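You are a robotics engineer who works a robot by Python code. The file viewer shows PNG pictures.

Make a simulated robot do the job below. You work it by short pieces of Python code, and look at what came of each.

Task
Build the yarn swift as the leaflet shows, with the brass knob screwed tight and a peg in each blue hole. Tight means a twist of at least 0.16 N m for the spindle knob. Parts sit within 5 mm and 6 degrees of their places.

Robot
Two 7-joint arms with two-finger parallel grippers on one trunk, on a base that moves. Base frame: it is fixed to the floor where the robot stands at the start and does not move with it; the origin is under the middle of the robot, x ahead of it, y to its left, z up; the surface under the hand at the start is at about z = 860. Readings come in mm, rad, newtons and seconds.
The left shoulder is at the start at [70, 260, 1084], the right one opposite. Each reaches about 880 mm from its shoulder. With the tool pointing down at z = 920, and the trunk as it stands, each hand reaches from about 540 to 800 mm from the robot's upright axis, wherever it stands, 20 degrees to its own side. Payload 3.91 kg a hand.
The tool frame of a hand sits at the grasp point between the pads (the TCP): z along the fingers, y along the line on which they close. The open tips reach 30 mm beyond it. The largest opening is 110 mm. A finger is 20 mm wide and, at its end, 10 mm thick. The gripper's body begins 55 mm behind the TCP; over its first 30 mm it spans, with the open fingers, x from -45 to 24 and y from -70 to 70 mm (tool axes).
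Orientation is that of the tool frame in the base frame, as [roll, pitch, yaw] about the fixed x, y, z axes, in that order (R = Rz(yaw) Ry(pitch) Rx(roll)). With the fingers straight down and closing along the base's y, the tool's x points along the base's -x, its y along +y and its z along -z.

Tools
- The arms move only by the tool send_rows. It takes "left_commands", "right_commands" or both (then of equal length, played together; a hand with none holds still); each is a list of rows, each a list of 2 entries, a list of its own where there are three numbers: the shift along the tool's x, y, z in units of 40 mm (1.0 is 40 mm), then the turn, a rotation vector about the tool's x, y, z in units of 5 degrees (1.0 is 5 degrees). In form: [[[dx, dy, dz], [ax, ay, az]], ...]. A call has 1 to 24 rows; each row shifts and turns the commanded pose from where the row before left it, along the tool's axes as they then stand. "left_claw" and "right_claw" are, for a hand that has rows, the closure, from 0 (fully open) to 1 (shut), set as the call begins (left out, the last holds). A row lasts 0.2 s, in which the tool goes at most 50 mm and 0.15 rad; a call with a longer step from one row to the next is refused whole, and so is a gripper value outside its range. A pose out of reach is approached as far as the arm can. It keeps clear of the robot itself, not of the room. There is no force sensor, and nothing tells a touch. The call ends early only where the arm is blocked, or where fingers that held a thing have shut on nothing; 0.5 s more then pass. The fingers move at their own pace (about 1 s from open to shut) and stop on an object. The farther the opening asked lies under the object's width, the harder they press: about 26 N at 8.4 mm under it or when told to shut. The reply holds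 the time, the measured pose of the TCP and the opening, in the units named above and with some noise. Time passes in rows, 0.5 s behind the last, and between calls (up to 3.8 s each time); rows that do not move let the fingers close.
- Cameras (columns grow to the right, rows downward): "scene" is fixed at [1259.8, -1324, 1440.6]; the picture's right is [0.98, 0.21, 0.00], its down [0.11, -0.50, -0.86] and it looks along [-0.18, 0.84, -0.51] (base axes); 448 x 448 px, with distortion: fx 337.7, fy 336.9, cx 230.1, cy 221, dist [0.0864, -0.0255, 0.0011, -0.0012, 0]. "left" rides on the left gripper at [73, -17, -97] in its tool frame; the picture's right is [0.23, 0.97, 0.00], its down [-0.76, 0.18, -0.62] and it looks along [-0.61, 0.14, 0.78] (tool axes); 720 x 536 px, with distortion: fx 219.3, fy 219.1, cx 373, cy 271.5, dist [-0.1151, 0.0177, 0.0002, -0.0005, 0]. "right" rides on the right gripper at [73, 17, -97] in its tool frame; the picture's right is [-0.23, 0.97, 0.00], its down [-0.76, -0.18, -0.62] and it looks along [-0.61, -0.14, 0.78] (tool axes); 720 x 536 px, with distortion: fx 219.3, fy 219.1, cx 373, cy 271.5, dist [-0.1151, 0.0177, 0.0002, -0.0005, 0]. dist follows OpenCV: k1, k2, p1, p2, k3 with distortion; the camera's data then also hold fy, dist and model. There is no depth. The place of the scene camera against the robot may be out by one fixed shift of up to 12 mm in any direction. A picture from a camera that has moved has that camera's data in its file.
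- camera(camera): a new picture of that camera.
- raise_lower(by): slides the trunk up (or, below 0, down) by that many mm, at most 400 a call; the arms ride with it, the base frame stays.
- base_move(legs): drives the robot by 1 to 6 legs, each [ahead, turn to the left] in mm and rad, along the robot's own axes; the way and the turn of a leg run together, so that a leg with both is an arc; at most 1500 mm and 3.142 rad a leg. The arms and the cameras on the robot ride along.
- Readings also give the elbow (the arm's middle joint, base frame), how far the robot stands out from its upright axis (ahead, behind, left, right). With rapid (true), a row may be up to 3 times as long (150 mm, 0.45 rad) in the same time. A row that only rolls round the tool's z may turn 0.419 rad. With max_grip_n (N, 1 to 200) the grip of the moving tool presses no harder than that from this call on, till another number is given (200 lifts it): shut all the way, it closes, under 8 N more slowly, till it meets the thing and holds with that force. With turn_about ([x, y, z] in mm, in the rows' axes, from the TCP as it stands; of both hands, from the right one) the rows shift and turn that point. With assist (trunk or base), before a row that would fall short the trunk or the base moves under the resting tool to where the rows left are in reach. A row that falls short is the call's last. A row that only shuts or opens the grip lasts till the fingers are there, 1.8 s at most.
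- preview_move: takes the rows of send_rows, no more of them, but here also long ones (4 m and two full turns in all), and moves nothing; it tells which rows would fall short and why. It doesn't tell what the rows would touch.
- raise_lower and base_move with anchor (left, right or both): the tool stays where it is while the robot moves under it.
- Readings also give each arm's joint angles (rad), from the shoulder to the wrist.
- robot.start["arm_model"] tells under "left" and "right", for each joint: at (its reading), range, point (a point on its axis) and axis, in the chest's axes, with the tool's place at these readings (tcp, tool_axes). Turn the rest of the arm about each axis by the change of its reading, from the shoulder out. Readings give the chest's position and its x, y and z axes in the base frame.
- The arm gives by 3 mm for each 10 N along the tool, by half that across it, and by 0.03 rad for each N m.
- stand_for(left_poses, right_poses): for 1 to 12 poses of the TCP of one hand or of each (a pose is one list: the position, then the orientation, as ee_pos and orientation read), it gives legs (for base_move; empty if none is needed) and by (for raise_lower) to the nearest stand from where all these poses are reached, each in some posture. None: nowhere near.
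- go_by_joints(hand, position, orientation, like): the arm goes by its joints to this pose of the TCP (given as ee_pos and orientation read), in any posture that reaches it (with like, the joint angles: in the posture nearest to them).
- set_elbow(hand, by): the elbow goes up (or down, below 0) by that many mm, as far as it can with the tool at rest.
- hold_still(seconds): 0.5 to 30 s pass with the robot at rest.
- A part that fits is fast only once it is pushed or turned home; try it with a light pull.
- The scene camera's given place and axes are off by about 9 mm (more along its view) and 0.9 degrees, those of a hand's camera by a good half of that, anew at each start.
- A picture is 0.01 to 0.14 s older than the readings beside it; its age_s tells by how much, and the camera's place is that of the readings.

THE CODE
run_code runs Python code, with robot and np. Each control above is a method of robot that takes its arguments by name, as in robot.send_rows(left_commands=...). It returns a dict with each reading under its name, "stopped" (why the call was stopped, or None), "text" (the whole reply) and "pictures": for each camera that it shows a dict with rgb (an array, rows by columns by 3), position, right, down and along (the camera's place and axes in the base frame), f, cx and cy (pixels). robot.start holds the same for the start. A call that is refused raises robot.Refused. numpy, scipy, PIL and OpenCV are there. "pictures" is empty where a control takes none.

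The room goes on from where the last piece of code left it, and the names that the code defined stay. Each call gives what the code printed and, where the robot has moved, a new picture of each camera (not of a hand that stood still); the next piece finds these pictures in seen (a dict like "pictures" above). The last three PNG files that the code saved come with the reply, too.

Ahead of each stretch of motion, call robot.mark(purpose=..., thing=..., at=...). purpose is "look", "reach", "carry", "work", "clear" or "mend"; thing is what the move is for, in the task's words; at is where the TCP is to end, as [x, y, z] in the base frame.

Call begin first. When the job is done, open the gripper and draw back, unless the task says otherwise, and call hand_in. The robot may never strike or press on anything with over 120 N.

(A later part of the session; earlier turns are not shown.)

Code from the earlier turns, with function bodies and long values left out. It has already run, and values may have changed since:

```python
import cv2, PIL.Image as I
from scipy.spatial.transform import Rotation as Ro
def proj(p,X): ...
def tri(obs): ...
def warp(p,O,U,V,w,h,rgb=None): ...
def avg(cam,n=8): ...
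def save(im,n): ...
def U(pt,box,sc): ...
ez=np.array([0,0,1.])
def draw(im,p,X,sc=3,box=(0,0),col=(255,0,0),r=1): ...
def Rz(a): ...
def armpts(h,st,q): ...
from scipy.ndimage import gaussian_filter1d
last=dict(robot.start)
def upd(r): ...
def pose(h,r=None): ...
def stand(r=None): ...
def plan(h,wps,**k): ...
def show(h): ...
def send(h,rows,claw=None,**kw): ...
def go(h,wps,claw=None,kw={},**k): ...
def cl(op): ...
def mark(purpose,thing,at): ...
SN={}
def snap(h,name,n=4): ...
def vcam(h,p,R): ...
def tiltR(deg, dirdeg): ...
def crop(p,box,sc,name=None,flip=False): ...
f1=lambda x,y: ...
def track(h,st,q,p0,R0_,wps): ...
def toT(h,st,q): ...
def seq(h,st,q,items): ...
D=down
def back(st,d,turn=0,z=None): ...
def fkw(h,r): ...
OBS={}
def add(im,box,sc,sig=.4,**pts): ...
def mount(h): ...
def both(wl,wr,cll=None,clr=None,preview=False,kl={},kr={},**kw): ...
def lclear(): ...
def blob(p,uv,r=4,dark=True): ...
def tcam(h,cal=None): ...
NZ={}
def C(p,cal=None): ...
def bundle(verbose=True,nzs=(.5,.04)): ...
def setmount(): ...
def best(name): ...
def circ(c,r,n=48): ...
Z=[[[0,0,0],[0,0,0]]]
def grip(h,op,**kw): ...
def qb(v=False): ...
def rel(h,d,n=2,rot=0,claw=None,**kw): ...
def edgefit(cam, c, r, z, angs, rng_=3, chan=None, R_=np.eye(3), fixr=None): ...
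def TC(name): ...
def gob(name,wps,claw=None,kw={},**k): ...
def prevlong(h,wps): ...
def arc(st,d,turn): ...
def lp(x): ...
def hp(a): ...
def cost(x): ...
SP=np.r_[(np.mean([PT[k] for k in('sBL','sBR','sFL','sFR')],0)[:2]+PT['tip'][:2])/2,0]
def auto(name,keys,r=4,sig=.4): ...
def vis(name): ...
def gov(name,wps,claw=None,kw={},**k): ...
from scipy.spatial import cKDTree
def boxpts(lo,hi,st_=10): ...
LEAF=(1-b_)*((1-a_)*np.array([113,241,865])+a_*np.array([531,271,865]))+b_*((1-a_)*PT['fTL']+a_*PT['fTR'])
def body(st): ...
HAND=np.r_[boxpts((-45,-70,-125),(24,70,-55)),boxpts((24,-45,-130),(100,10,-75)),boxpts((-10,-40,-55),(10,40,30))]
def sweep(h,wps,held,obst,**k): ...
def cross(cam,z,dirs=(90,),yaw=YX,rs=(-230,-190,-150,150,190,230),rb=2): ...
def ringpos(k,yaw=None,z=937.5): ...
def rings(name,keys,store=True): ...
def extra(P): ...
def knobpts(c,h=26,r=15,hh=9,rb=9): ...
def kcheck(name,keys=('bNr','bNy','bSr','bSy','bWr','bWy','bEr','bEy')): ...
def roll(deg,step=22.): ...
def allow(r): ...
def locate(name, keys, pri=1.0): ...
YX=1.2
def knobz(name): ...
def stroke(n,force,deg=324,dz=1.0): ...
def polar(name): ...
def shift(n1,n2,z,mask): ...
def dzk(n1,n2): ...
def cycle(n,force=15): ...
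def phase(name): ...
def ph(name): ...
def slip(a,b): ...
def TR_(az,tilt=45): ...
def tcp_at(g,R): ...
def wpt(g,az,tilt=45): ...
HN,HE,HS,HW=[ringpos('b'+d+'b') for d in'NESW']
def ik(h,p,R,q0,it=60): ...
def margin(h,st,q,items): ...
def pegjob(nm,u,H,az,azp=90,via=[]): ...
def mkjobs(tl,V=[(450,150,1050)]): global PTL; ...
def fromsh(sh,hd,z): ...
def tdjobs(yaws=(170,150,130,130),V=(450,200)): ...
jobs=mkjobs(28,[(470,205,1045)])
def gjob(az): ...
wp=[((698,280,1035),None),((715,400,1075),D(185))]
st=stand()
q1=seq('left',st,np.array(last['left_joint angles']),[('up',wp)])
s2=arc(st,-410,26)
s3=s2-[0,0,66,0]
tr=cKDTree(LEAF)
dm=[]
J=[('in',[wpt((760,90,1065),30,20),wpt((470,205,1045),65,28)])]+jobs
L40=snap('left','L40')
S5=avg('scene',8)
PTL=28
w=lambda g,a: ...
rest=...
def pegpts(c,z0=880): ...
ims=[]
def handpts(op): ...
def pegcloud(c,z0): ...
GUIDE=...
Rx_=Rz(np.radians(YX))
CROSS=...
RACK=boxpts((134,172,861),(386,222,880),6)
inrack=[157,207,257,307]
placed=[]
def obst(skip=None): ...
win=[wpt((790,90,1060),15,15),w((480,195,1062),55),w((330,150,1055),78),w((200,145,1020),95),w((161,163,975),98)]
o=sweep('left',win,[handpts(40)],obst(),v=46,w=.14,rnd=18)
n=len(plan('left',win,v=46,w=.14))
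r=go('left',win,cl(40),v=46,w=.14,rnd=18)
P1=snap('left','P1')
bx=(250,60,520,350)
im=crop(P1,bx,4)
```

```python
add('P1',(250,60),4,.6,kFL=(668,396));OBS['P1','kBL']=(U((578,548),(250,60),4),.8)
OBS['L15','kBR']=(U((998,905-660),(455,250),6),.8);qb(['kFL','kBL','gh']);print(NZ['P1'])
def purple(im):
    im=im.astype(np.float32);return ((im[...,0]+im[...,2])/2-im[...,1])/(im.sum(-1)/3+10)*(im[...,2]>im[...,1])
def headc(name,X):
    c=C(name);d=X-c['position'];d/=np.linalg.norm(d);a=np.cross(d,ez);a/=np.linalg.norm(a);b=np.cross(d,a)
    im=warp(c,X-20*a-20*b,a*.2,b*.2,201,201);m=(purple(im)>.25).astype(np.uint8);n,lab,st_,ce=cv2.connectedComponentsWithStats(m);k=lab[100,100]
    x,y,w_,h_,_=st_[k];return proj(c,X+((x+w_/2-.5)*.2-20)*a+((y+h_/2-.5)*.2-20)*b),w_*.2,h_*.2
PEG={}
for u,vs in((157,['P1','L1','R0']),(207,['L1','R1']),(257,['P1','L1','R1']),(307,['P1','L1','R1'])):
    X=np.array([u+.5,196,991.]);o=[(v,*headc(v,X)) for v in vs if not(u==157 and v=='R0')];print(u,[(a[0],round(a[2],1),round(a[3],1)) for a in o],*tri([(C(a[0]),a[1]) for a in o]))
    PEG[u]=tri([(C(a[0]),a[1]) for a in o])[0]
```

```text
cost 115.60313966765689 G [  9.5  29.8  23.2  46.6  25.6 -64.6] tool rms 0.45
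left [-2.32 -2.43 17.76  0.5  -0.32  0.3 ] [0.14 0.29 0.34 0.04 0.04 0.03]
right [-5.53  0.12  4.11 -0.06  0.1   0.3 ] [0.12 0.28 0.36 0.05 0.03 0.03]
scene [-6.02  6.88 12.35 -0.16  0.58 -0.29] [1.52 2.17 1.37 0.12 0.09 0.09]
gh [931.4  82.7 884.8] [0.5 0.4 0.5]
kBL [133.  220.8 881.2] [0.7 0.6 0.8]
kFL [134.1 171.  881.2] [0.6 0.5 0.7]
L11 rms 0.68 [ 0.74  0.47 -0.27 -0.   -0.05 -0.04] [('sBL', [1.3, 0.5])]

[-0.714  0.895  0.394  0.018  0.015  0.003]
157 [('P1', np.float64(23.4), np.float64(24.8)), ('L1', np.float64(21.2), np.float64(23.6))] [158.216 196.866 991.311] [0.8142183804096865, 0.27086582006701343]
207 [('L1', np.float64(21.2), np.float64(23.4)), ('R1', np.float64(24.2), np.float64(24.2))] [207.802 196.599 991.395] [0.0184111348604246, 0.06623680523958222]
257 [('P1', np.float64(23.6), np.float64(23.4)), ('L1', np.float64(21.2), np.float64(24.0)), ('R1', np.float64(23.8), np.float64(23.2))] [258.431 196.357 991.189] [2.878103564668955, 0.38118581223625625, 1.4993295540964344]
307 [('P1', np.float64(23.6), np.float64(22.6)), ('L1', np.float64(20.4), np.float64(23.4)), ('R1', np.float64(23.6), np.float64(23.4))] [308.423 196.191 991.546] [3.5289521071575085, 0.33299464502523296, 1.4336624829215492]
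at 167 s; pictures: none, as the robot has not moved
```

```python
GH=945.
def pegpick(u,az,name,pre):
    g=np.array([u+1,196.4,GH]);tg=w(g,az)
    r=gov(pre,[tg],v=14);a=snap('left',name+'o',2);t,R=best(name+'o');print('off',R.T@(g-t))
    assert abs((R.T@(g-t))[1])<3 and not r['stopped']
    r=grip('left',0,max_grip_n=16);assert 14<last['left_opening']<20
    a=snap('left',name+'g');return g
g=pegpick(157,98,'N','P1')
mark('carry','peg',w((HN[0],HN[1],1001),60)[0])
r=rel('left',(0,0,36),4);b=snap('left','Nl')
bx=(290,90,480,350);save(np.hstack([crop(SN['Ng'],bx,4),crop(b,bx,4)]),'a.png')
```

```text
left p [157.6 189.2 958.6] yaw -82.25 z [-0.065  0.464 -0.884] open 39.9 q [1.639, 2.332, -2.396, 1.548, -0.346, -0.23, 1.953] elb [ 131.  -96. 1363.] stand [ 543.8 -499.2   28.  1401.7] t 168.4 stopped None
off [-0.247 -1.188 16.614]
left p [157.7 189.7 959.2] yaw -81.56 z [-0.069  0.463 -0.884] open 17.0 q [1.641, 2.33, -2.395, 1.55, -0.351, -0.237, 1.963] elb [ 131.  -96. 1363.] stand [ 543.8 -499.6   28.  1401.7] t 169.7 stopped None
left p [158.3 188.8 997.2] yaw -81.67 z [-0.068  0.461 -0.885] open 16.9 q [1.531, 2.349, -2.272, 1.628, -0.403, -0.232, 2.009] elb [ 129. -102. 1389.] stand [ 543.8 -499.8   28.  1401.7] t 170.9 stopped None
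at 171 s; pictures: scene, left, a.png
```

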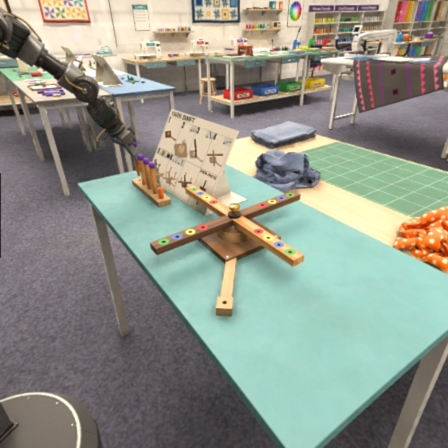

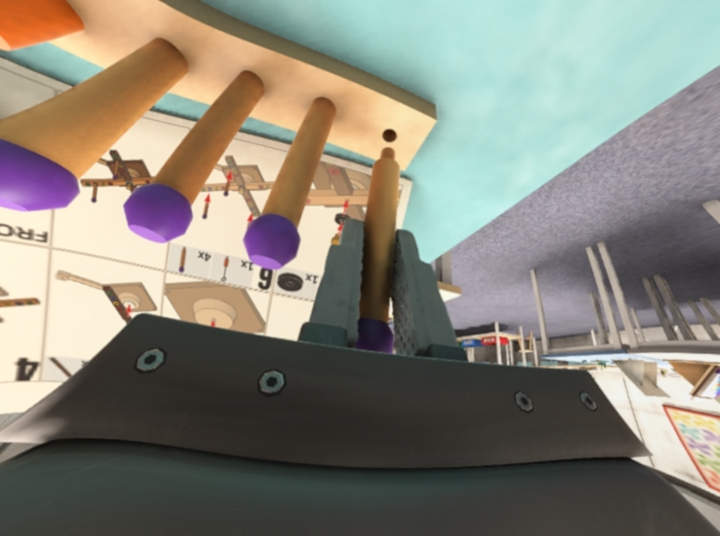

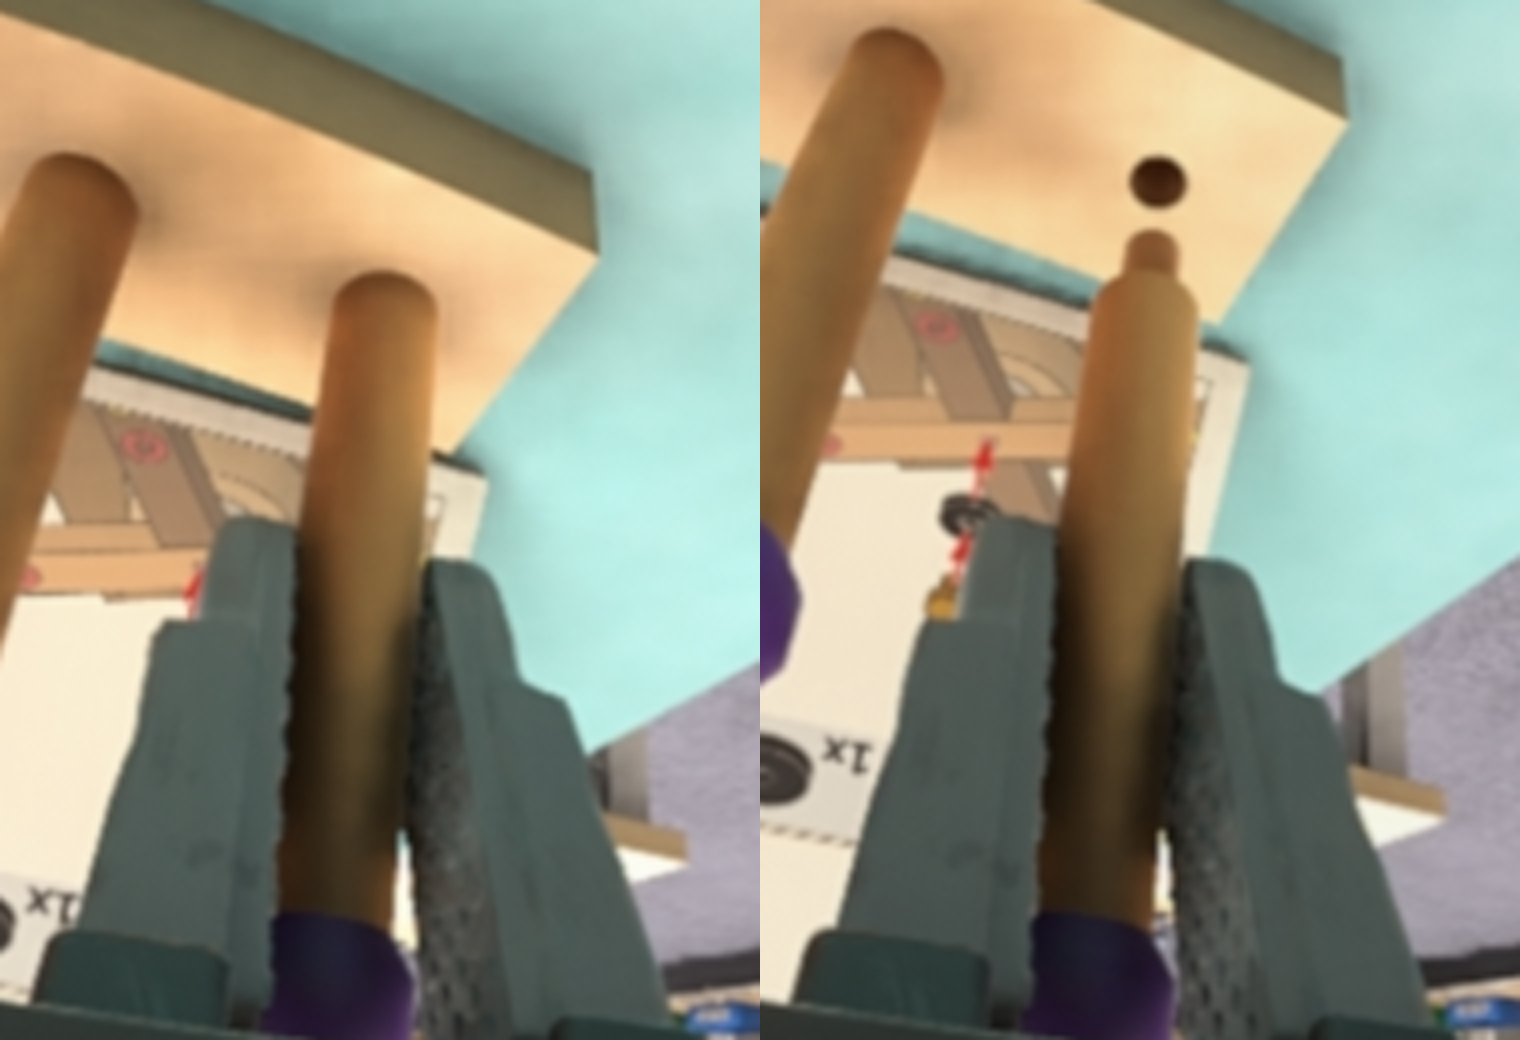

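```python
ZR=881.
def inhand(name,u):
    e=edgefit(C(name+'l'),[u+1,196.4],5.5,ZR,np.r_[0:360:15],2.5);t,R=vis(name+'g');print('rack hole',e)
    up_=R.T@ez;b=R.T@(e[0]-t);print('shoulder in tool',b,'axis',up_)
    return b,up_
def pegring(b,up_,h,r,n=24):
    y=np.array([0,1.,0]);y-=up_*(y@up_);y/=np.linalg.norm(y);x=np.cross(y,up_);a=np.linspace(0,2*np.pi,n,endpoint=False)[:,None];return b+h*up_+r*(np.cos(a)*x+np.sin(a)*y)
def lateral(name,b,up_,hs,r):
    tc=TC(name);out=[]
    for h in hs:
        X=b+h*up_;d=X-tc['position'];n=np.cross(up_,d);n/=np.linalg.norm(n)*np.sign(n[1]);s=np.linspace(-r-3,r+3,201)
        uv=proj(tc,X+s[:,None]*n).astype(np.float32);v=cv2.remap(tc['rgb'].astype(np.float32),uv[None,:,0],uv[None,:,1],cv2.INTER_CUBIC)[0]
        g=np.linalg.norm(gaussian_filter1d(v,3,axis=0,order=1,mode='nearest'),axis=1);e=[]
        for m in(s<-r+3,s>r-3):
            w_=np.clip(g*m-.7*(g*m).max(),0,None);e.append(w_@s/w_.sum())
        out.append((h,np.mean(e),(e[1]-e[0])/2))
    return np.array(out)
pb,pu=inhand('N',157)
print(lateral('Nl',pb,pu,[2,6,12,20,30,40],9));print(lateral('Nl',pb,pu,[-11,-13,-15],4.3))
bx=(360,125,415,185);im=crop(SN['Nl'],bx,16);im2=im.copy()
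draw(im,TC('Nl'),np.r_[pegring(pb,pu,0,8),pegring(pb,pu,-16,4)],16,bx,r=2);save(np.hstack([im,im2]),'a.png')
```

```text
rack hole (array([159.631, 194.081, 881.   ]), np.float64(5.246918015150512), np.float64(0.023892059140169675))
shoulder in tool [30.82  -1.547 71.944] axis [-0.467  0.001 -0.884]
[[ 2.    -0.147  9.297]
 [ 6.     1.028  9.096]
 [12.     0.341  9.012]
 [20.     1.567  9.898]
 [30.     1.074  9.048]
 [40.     0.815  8.63 ]]
[[-11.      0.566   4.65 ]
 [-13.      0.621   4.598]
 [-15.      0.626   4.596]]
at 171 s; pictures: a.png
```

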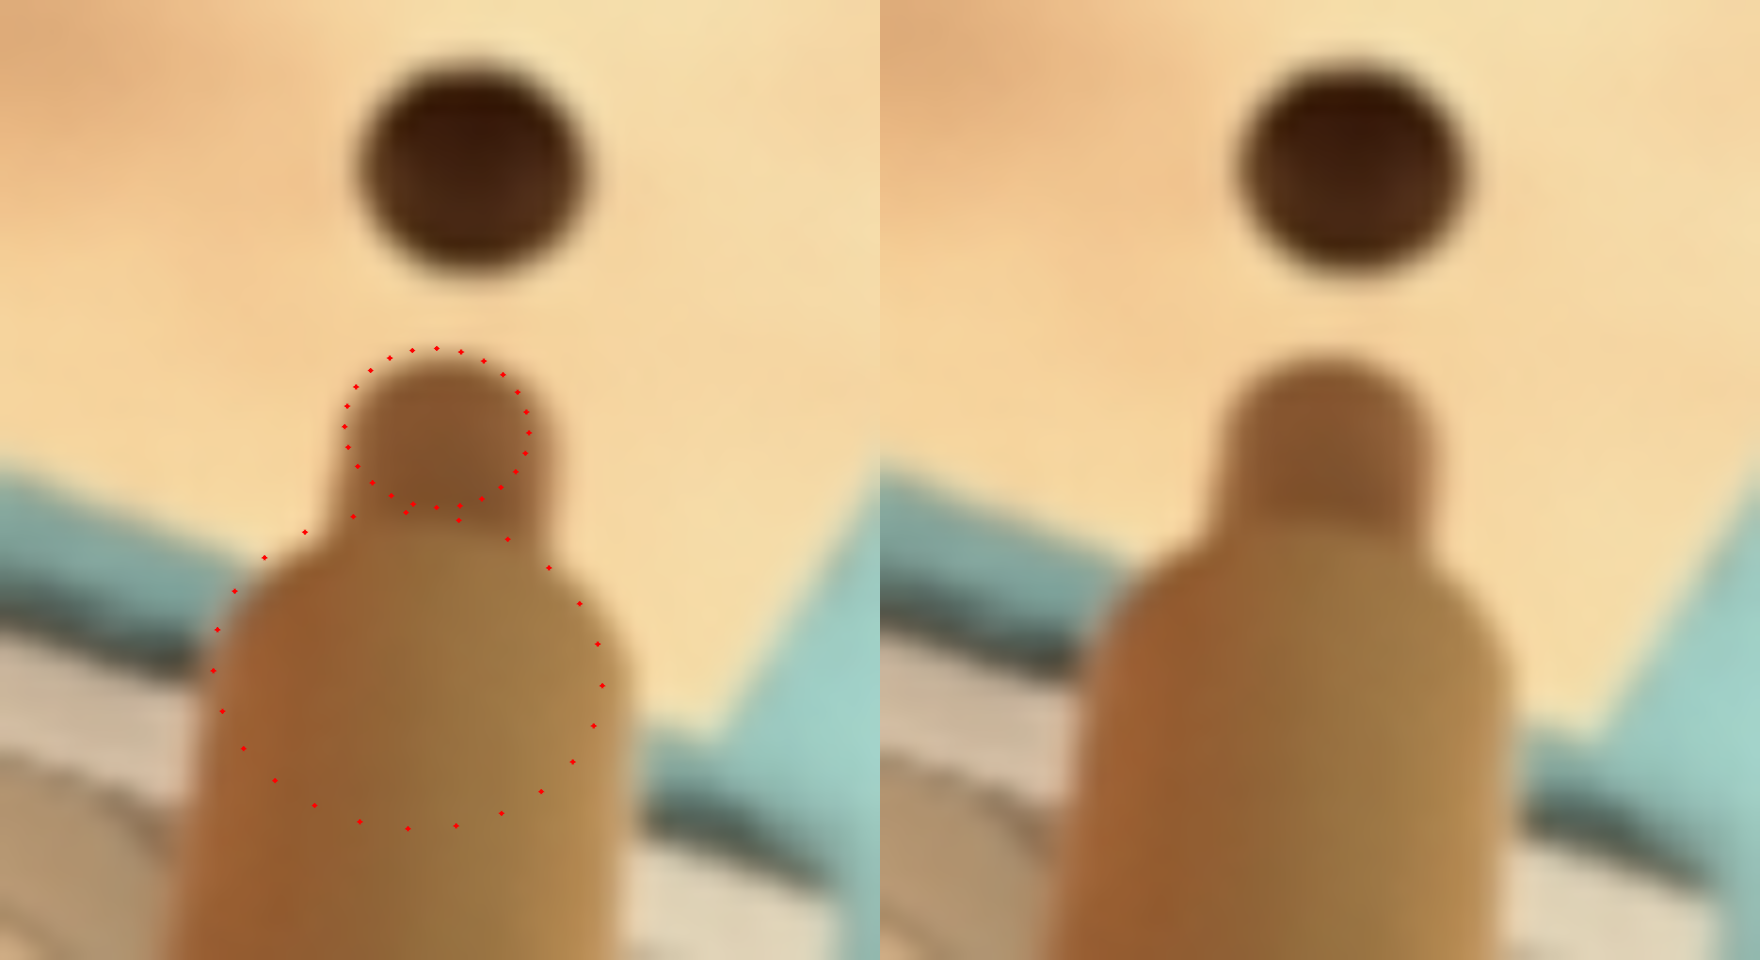

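```python
del OBS['P1','kBL']
add('Ng',(290,90),4,.5,kFL=(598,256),kFLb=(590,172));add('Nl',(290,90),4,.5,kFL=(1348-760,123),kFLb=(1341-760,57));add('P1',(250,60),4,.5,kFLb=(669,331))
qb(['kFL','kFLb','kBL','kFR','kBR']);print(NZ['Ng'],NZ['Nl'],NZ['P1'])
def nearedge(cam,X,dirv,r,rg=3.5):
    s=np.linspace(r-rg,r+rg,141);uv=proj(cam,X+s[:,None]*dirv).astype(np.float32);v=cv2.remap(cam['rgb'].astype(np.float32),uv[None,:,0],uv[None,:,1],cv2.INTER_CUBIC)[0]
    g=np.linalg.norm(gaussian_filter1d(v,4,axis=0,order=1,mode='nearest'),axis=1);w_=np.clip(g-.7*g.max(),0,None);return w_@s/w_.sum()
for ZR in(878.5,880,881.5):
    pb,pu=inhand('N',157)
    for nm,u in(('P1',158),('Ng',158),('P1',208),('Ng',208),('Nl',208),('Nl',258),('L15',208),('L15',258)):
        c=C(nm);a=np.degrees(np.arctan2(*(c['position'][:2]-[u,196])[::-1]));e=edgefit(c,[u,196],8.3,ZR,a+np.r_[-60:61:10],3,fixr=8.3);print('  ',nm,e[0].round(1),round(e[2],2))
```

```text
cost 113.95763733356935 G [  9.5  29.8  23.3  46.6  25.6 -64.6] tool rms 0.44
left [-2.28 -2.35 17.84  0.49 -0.32  0.3 ] [0.14 0.29 0.34 0.04 0.04 0.03]
right [-5.54  0.13  4.08 -0.05  0.1   0.3 ] [0.12 0.28 0.36 0.05 0.03 0.03]
scene [-5.97  6.93 12.38 -0.16  0.58 -0.28] [1.52 2.16 1.37 0.12 0.09 0.09]
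kBL [133.5 221.4 882.1] [0.7 0.6 1. ]
kBR [382.2 221.8 882.1] [4.8 1.6 2.7]
kFL [134.1 170.3 880.5] [0.4 0.4 0.6]
kFLb [135.2 169.  861.1] [1.3 1.8 3.5]
kFR [383.6 173.2 880. ] [1.  0.6 1.8]
R0 rms 0.64 [ 0.01 -0.65  0.22 -0.02  0.03  0.02] [('kFL', [-1.8, -1.0])]
L11 rms 0.68 [ 0.71  0.46 -0.3  -0.   -0.05 -0.04] [('sBL', [1.3, 0.5])]

[ 0.006 -0.132 -0.103 -0.003 -0.001  0.   ] [-0.116  0.565  0.465  0.014  0.004 -0.001] [-0.503  0.18   0.187  0.005  0.01   0.005]
rack hole (array([158.872, 196.609, 878.5  ]), np.float64(5.3393593046659085), np.float64(0.0322906663711886))
shoulder in tool [29.617 -1.18  75.307] axis [-0.467  0.001 -0.884]
   P1 [158.7 196.5 878.5] 0.05
   Ng [158.2 196.2 878.5] 0.05
   P1 [209.6 196.7 878.5] 0.12
   Ng [209.3 196.3 878.5] 0.11
   Nl [209.9 196.  878.5] 0.07
   Nl [260.6 196.3 878.5] 0.14
   L15 [212.  194.3 878.5] 0.12
   L15 [262.8 194.5 878.5] 0.1
rack hole (array([159.167, 195.681, 880.   ]), np.float64(5.289860432097619), np.float64(0.0372582783213824))
shoulder in tool [29.766 -1.334 73.531] axis [-0.467  0.001 -0.884]
   P1 [159.  195.4 880. ] 0.04
   Ng [158.6 195.1 880. ] 0.05
   P1 [209.4 195.5 880. ] 0.09
   Ng [209.1 195.2 880. ] 0.09
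   Nl [209.7 195.1 880. ] 0.05
   Nl [260.  195.5 880. ] 0.09
   L15 [210.5 195.2 880. ] 0.13
   L15 [261.4 195.5 880. ] 0.17
rack hole (array([159.465, 194.743, 881.5  ]), np.float64(5.236370262691643), np.float64(0.03457364257402329))
shoulder in tool [29.922 -1.491 71.752] axis [-0.467  0.001 -0.884]
   P1 [159.3 194.2 881.5] 0.03
   Ng [158.9 194.  881.5] 0.04
   P1 [209.3 194.3 881.5] 0.08
   Ng [208.9 194.1 881.5] 0.07
   Nl [209.5 194.3 881.5] 0.05
   Nl [259.4 194.6 881.5] 0.08
   L15 [209.  196.1 881.5] 0.14
   L15 [259.5 196.3 881.5] 0.21
at 171 s; pictures: none, as the robot has not moved
```

```python
ZR=880.3;ZA=937.4
def inhand(name,u,r=8.3):
    c=C(name+'g');a=np.degrees(np.arctan2(*(c['position'][:2]-[u+2,195.3])[::-1]));e1=edgefit(c,[u+2,195.3],r,ZR,a+np.r_[-60:61:10],3,fixr=r)
    e=edgefit(C(name+'l'),[u+2,195.3],5.3,ZR,np.r_[0:360:15],2.5);t,R=vis(name+'g');print('base',e1[0],'rack hole',e[0])
    up_=R.T@ez;up_[1]=0;up_/=np.linalg.norm(up_);b=R.T@(e1[0]-t)
    L=lateral(name+'l',b,up_,[-11,-13],4.5);b[1]+=L[:,1].mean()
    x=np.cross([0,1,0],up_);x*=np.sign(x[0]);ne=[nearedge(TC(name+k),b,x,r) for k in'gl'];b+=x*(ne[1]-ne[0])
    print('shoulder in tool',b,'axis',up_,'lat',L[:,1:].round(2).tolist(),'near',np.round(ne,2),'pin near',round(nearedge(TC(name+'l'),b-15*up_,x,4),2))
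    return b,up_
pb,pu=inhand('N',157)
def hold(H,h,az,tl=None):
    R=TR_(az,tl or PTL);a=R@pu;R=Ro.from_rotvec(np.cross(a,ez)).as_matrix()@R;return (np.r_[H[:2],H[2]+h]-R@pb,R)
def heldpts(): return np.concatenate([pegring(pb,pu,h,4.6 if h<0 else 9 if h<100 else 12,10) for h in range(-15,124,4)])
HN[2]=ZA;inrack.remove(157)
wp=[hold([175,140,925],0,95),hold([380,145,955],0,72),hold([480,205,978],0,62),hold(HN,45,60),hold(HN,29,60)]
o=sweep('left',wp,[heldpts(),handpts(18)],obst(),v=42,rnd=14);n=len(plan('left',wp,v=42));print(n)
assert n<=24 and min(min(v) for v in o.values())>=9 and prevlong('left',wp+[hold(HN,-6,60)])
r=gov('Nl',wp,v=42,rnd=14)
def aim(name,key,H,rr_=13.5):
    snap('left',name);c=C(name);t,R=vis(name);sh=t+R@pb;ax=R@pu;tip=sh-15*ax
    a=np.degrees(np.arctan2(*(c['position'][:2]-H[:2])[::-1]))
    e=edgefit(c,H,rr_,H[2],a+np.r_[-115:116:10],3,fixr=rr_)
    x=np.cross([0,1,0],pu);x*=np.sign(x[0])
    print('hole',e[0].round(2),round(e[2],2),'tip',tip.round(2),'shoulder h',round(sh[2]-H[2],2),'axis',ax.round(4),'err',(tip-e[0]).round(2),'inhand',round(nearedge(TC(name),pb,x,8.3),2),lateral(name,pb,pu,[6,14],9)[:,1].round(2))
    bx=(345,95,435,195);im=crop(SN[name],bx,9);im2=im.copy();draw(im,c,np.r_[circ(e[0],rr_,24),circ(e[0],5.1,16)],9,bx,(0,0,0));draw(im,TC(name),np.r_[pegring(pb,pu,0,8.3),pegring(pb,pu,-15,4)],9,bx);save(np.hstack([im,im2]),'a.png')
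    return e[0]
Hm=aim('Nh','bNb',HN)
def scenecheck(name,H):
    S=avg('scene',10);S['hand']='scene';c=C(S);t,R=vis(name);uv=proj(c,H).round().astype(int);bx=(uv[0]-20,uv[1]-48,uv[0]+20,uv[1]+12);im=crop(S,bx,14);im2=im.copy()
    draw(im,c,circ(H,13.5,20),14,bx,(0,0,0));draw(im,c,np.concatenate([pegring(pb,pu,h,r_,12) for h,r_ in((-15,4.5),(0,9),(30,9),(111,12))])@R.T+t,14,bx);save(np.hstack([im,im2]),'b.png')
scenecheck('Nh',Hm)
```

```text
base [158.608 194.878 880.3  ] rack hole [159.229 195.49  880.3  ]
shoulder in tool [30.37  -0.805 72.874] axis [-0.467  0.    -0.884] lat [[-0.16, 4.74], [-0.12, 4.67]] near [8.21 8.33] pin near 4.89
{'leaf': [34, 31], 'cross': [13, 76], 'guide': [36, 20], 'rack': [24, 87], 'p207': [26, 11], 'p257': [33, 24], 'p307': [32, 21]}
19
every row is in reach
left p [ 688.3  461.7 1042.1] yaw -120.41 z [ 0.236  0.406 -0.883] open 16.9 q [1.368, 0.956, -1.969, 0.468, -0.679, 0.302, 1.93] elb [ 551.  131. 1342.] stand [ 544.1 -499.2   28.  1398.4] t 175.2 stopped None
hole [692.43 466.81 937.4 ] 0.05 tip [692.12 467.12 948.15] shoulder h 25.75 axis [-0.001 -0.002  1.   ] err [-0.31  0.31 10.75] inhand 8.24 [0.2 0.5]
at 175 s; pictures: scene, left, a.png, b.png
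```

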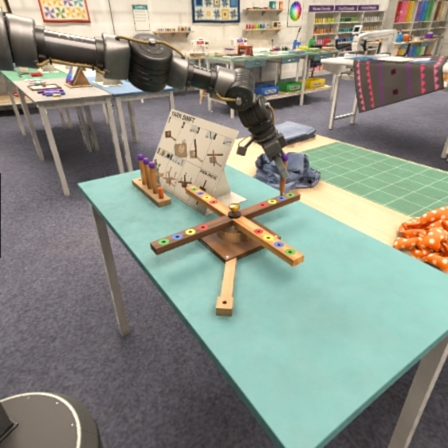

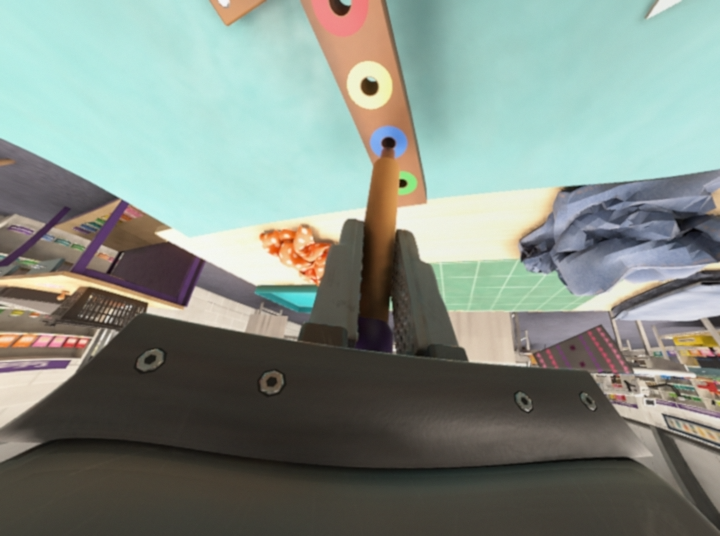

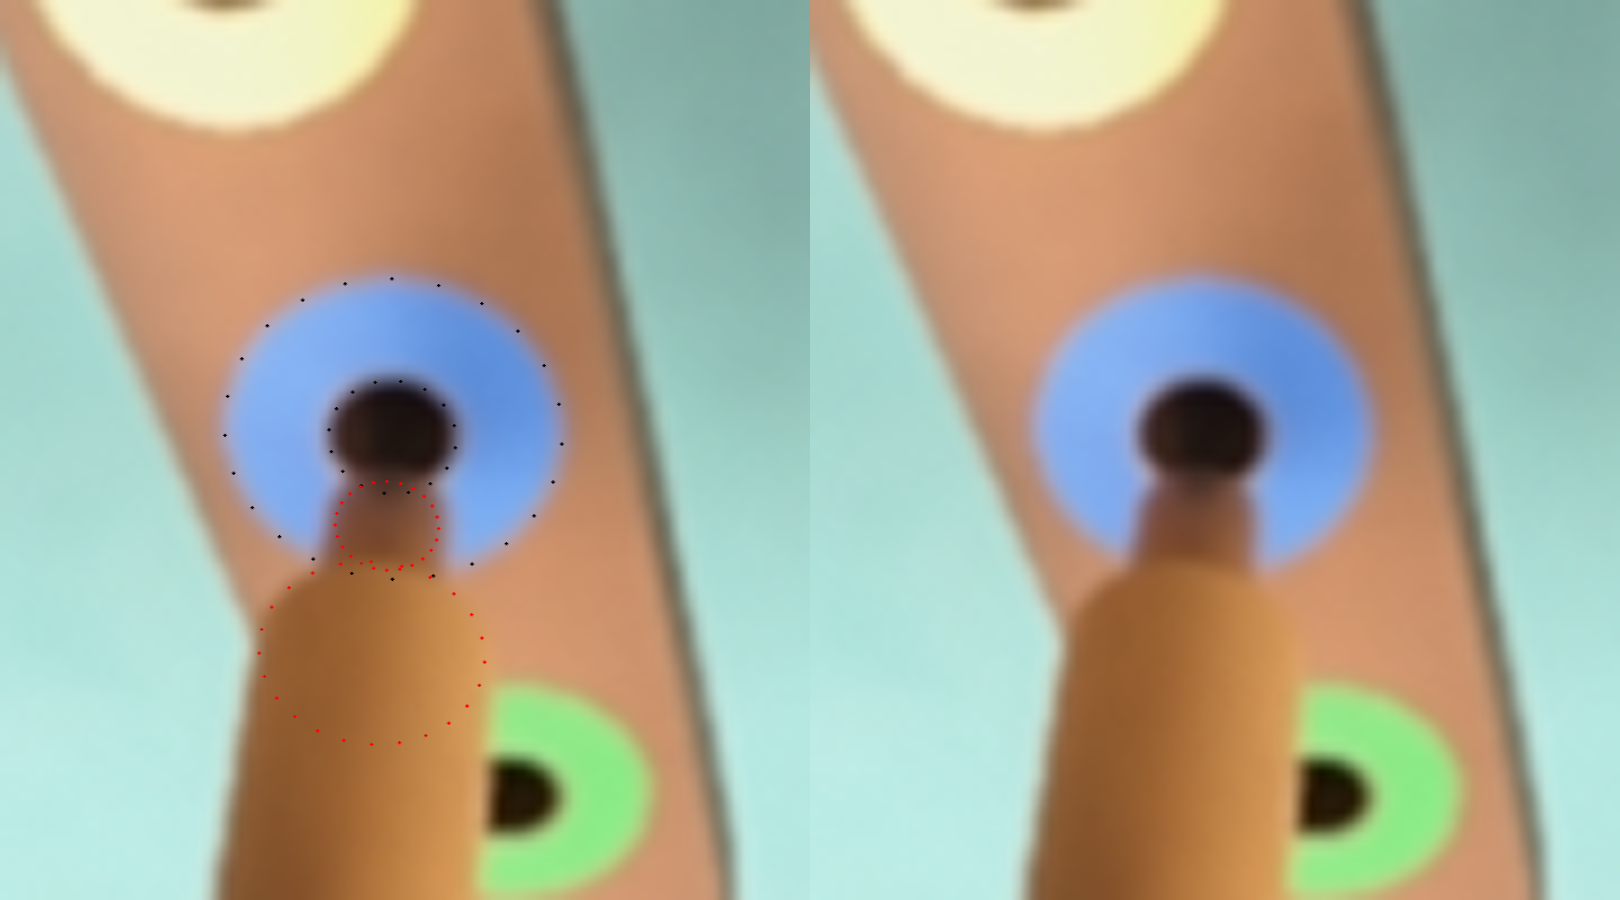

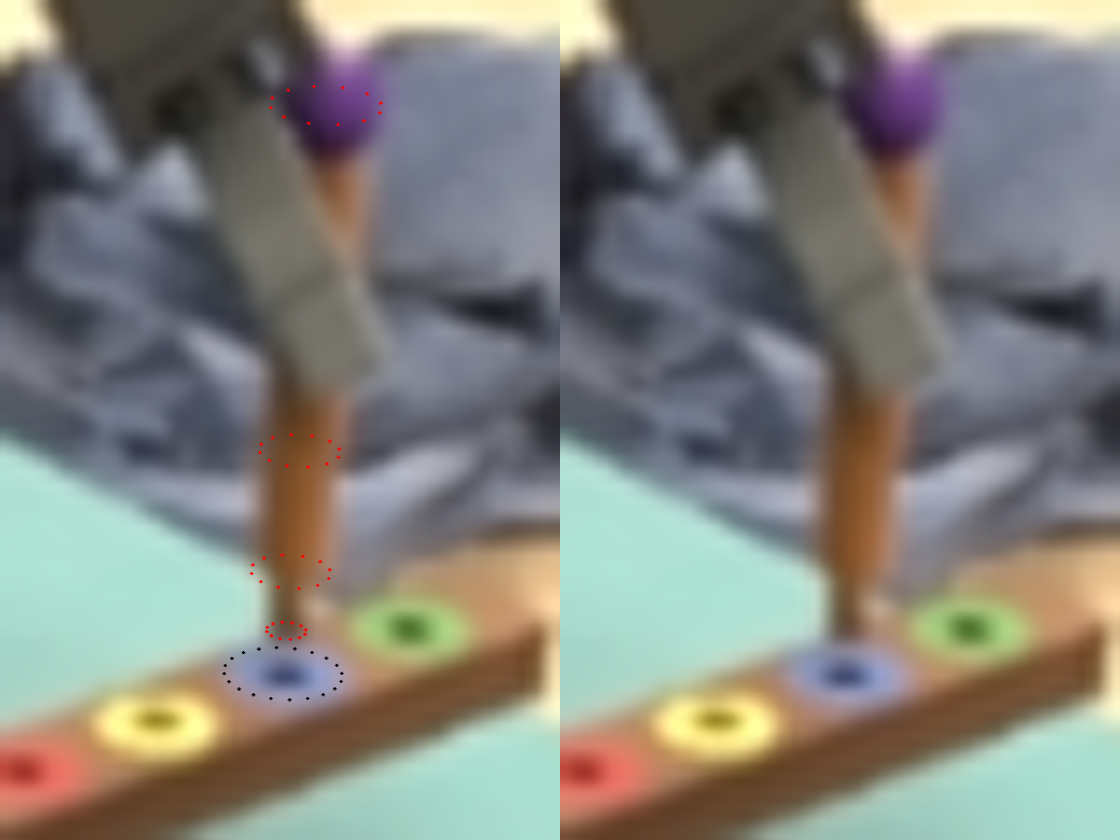

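```python
r=gov('Nh',[hold(Hm,20,60),hold(Hm,9,60)],v=5,rnd=0)
Hm2=aim('Ni','bNb',HN);scenecheck('Ni',Hm2)
```

```text
left p [ 690.2  461.  1025.3] yaw -120.12 z [ 0.236  0.407 -0.882] open 16.9 q [1.314, 0.918, -1.965, 0.398, -0.646, 0.333, 1.948] elb [ 562.  126. 1323.] stand [ 544.5 -498.9   28.  1398.4] t 177.1 stopped None
hole [693.9  464.82 937.4 ] 0.03 tip [694.16 465.03 931.82] shoulder h 9.42 axis [ 0.002 -0.003  1.   ] err [ 0.26  0.21 -5.58] inhand 8.34 [-1.76 -0.03]
at 177 s; pictures: scene, left, a.png, b.png
```

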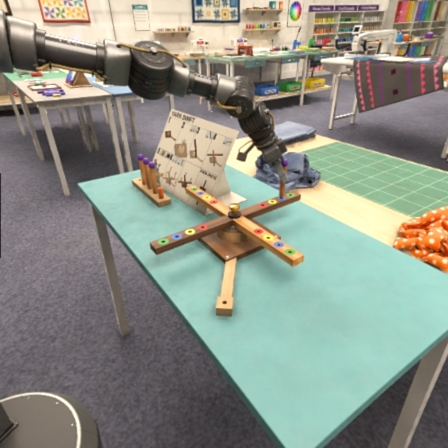

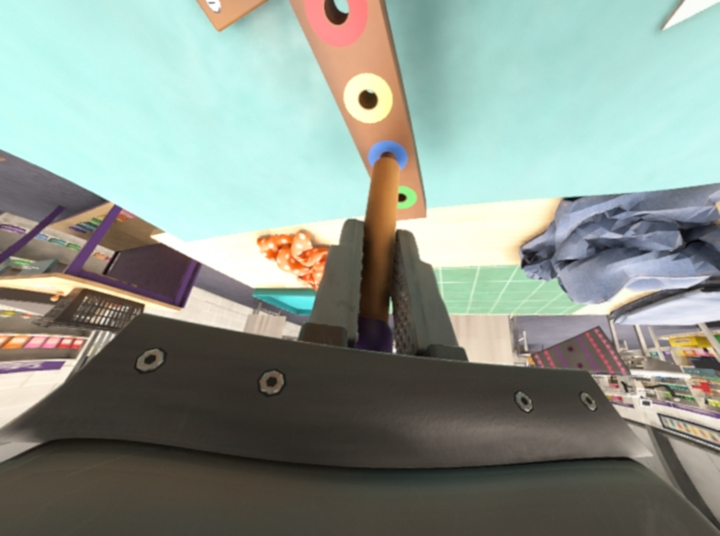

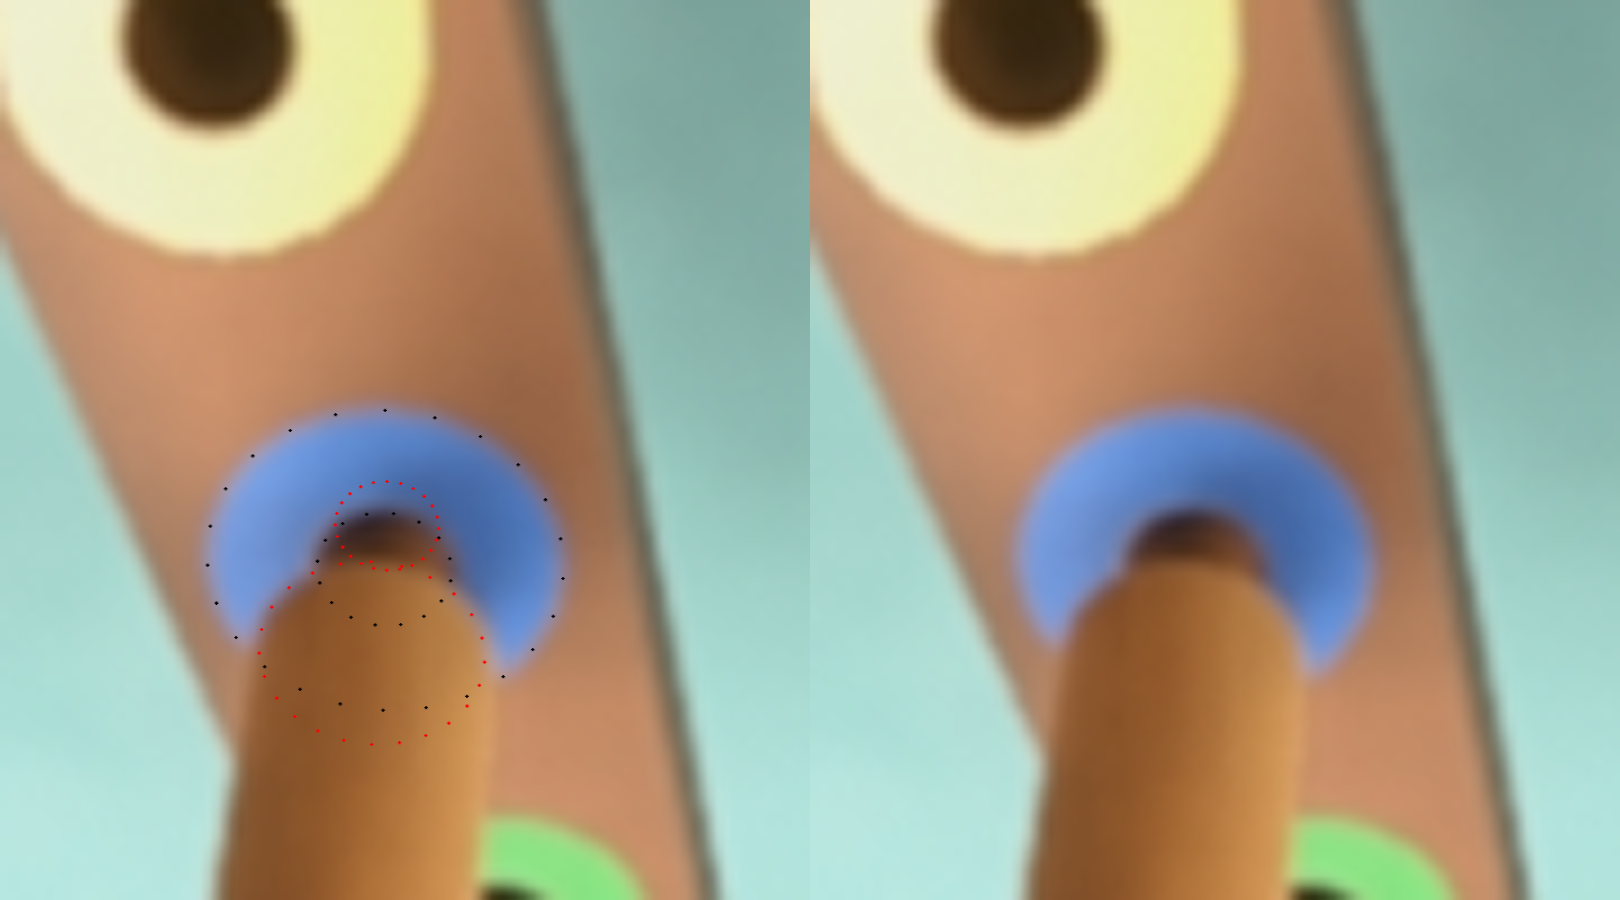

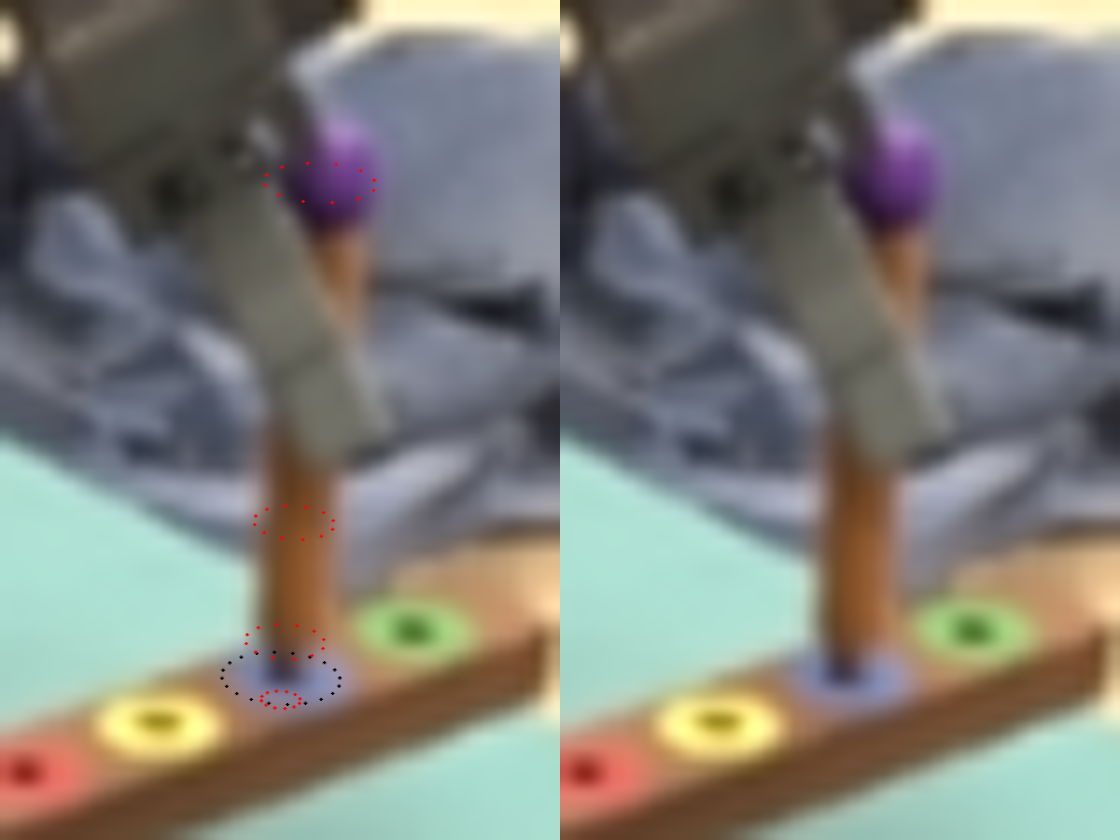

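```python
def scross(tag=''):
    S=avg('scene',8);S['hand']='scene';c=C(S);out={}
    for k in('bSg','bSy','bNg','bNy','bEg','bEy'):
        uv0=proj(c,ringpos(k));out[k]=(blob(S,uv0,2)-blob(S5,uv0,2)).round(2).tolist()
    print(tag,'cross shift px',out);return S
scross('before')
mark('work','peg',hold(Hm2,0,60)[0])
r=rel('left',(0,0,-14),4)
Hm3=aim('Np','bNb',HN);scenecheck('Np',Hm3);S=scross('pressed')
```

```text
before cross shift px {'bSg': [-0.49, 0.0], 'bSy': [-0.27, -0.09], 'bNg': [0.3, 0.1], 'bNy': [0.28, 0.29], 'bEg': [-0.05, -0.0], 'bEy': [-0.02, -0.01]}
left p [ 689.6  460.9 1012.3] yaw -119.95 z [ 0.227  0.404 -0.886] open 16.9 q [1.255, 0.85, -2.033, 0.262, -0.588, 0.443, 2.002] elb [ 583.  119. 1300.] stand [ 544.6 -499.1   28.  1398.4] t 179.0 stopped None
hole [694.7  468.32 937.4 ] 0.78 tip [692.88 466.18 917.98] shoulder h -4.42 axis [0.005 0.001 1.   ] err [ -1.82  -2.14 -19.42] inhand 7.77 [ 0.31 -0.09]
pressed cross shift px {'bSg': [-0.13, -1.64], 'bSy': [0.07, -1.02], 'bNg': [0.11, 1.16], 'bNy': [0.08, 1.16], 'bEg': [0.02, -0.15], 'bEy': [0.14, -0.09]}
at 179 s; pictures: scene, left, a.png, b.png
```

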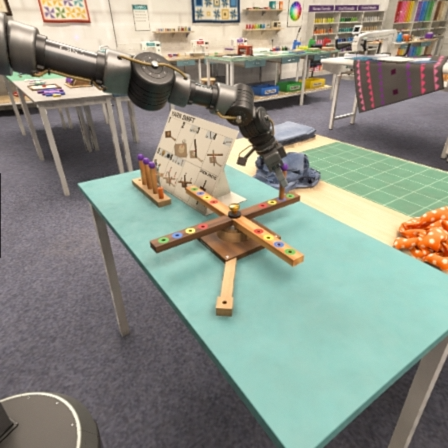

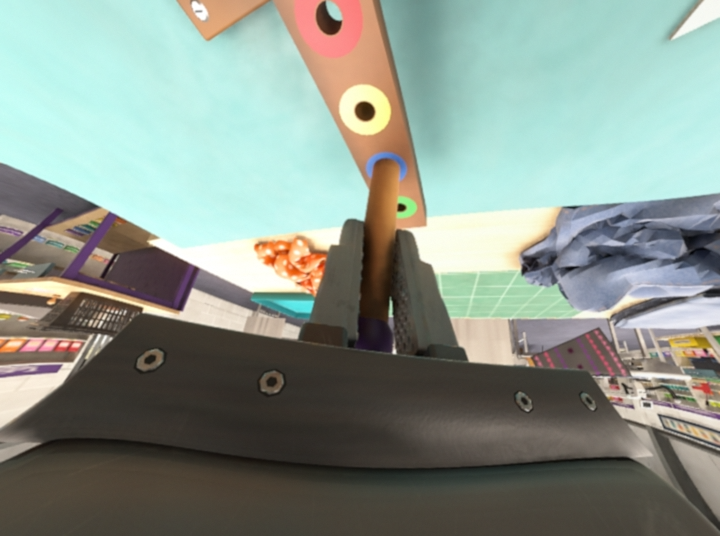

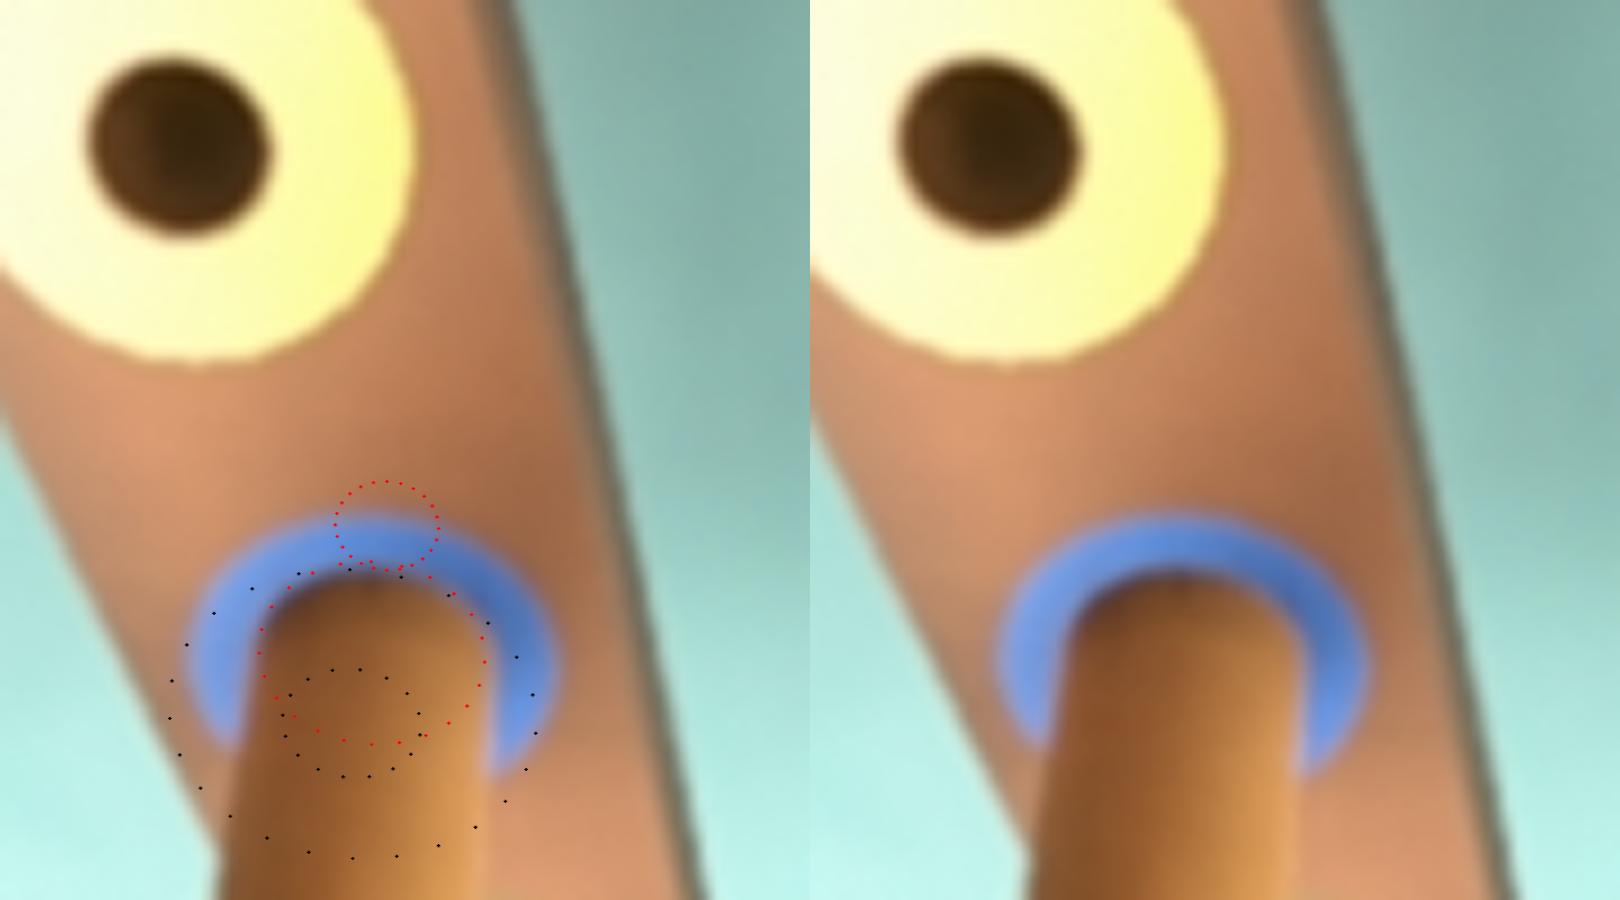

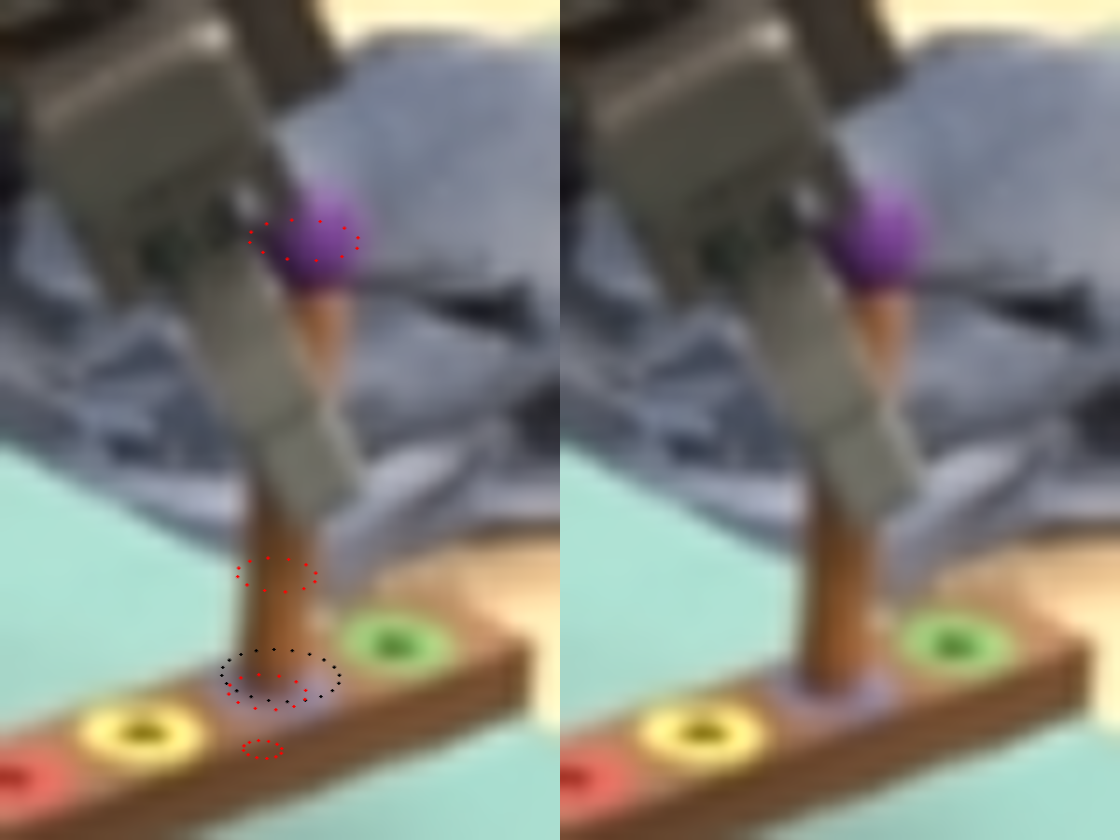

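```python
def gap(name,rr_=13.5):
    # height of the peg's shoulder above the ring, from the ring's outline in the hand's frame
    tc=TC(name);y=np.array([0,1.,0]);x=np.cross(y,pu);x*=np.sign(x[0]);im=tc['rgb'].astype(np.float32);bl=im[...,2]-im[...,0];res=[]
    for h in np.arange(-4,14,.25):
        a=np.radians(np.r_[-70:71:7])[:,None];v=[]
        for r_ in(rr_-.8,rr_+.8):
            uv=proj(tc,pb-h*pu+r_*(np.cos(a)*x+np.sin(a)*y)).astype(np.float32);v.append(cv2.remap(bl,uv[None,:,0],uv[None,:,1],cv2.INTER_CUBIC).mean())
        res.append((v[0]-v[1],h))
    t,R=best(name);print(name,'gap',max(res)[1],'shoulder z',round((t+R@pb)[2],1),'edge',round(nearedge(tc,pb,x,8.3,2.5),2));return max(res)[1]
gap('Ni');gap('Np')
p,R=pose('left');assert prevlong('left',[(p-[0,0,4],None)])
r=rel('left',(0,0,-3.5),2);snap('left','Np2');gap('Np2');scross('pressed')
r=rel('left',(0,0,12),3);snap('left','Nu');gap('Nu');scross('pulled')
bx=(350,125,425,195);save(np.hstack([crop(SN[k],bx,7) for k in('Np','Np2','Nu')]),'a.png')
```

```text
Ni gap 9.75 shoulder z 946.8 edge 8.36
Np gap -2.0 shoulder z 933.0 edge 7.73
every row is in reach
left p [ 689.   461.9 1009. ] yaw -119.95 z [ 0.229  0.403 -0.886] open 16.9 q [1.253, 0.852, -2.082, 0.278, -0.55, 0.457, 2.054] elb [ 580.  113. 1301.] stand [ 542.5 -500.    28.  1400.5] t 179.7 stopped None
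Np2 gap -2.25 shoulder z 929.9 edge 7.7
pressed cross shift px {'bSg': [0.93, 4.87], 'bSy': [2.15, 4.53], 'bNg': [0.03, 1.94], 'bNy': [0.15, 1.91], 'bEg': [0.26, -0.47], 'bEy': [0.23, -0.21]}
left p [ 688.8  462.1 1021. ] yaw -120.01 z [ 0.228  0.403 -0.886] open 16.9 q [1.297, 0.883, -2.037, 0.335, -0.607, 0.405, 2.0] elb [ 574.  121. 1314.] stand [ 542.3 -500.    28.  1400.5] t 180.7 stopped None
Nu gap 4.0 shoulder z 942.3 edge 8.51
pulled cross shift px {'bSg': [-0.38, 0.0], 'bSy': [-0.16, -0.05], 'bNg': [0.21, 0.14], 'bNy': [0.26, 0.29], 'bEg': [-0.51, 0.19], 'bEy': [-0.26, 0.19]}
at 181 s; pictures: scene, left, a.png
```

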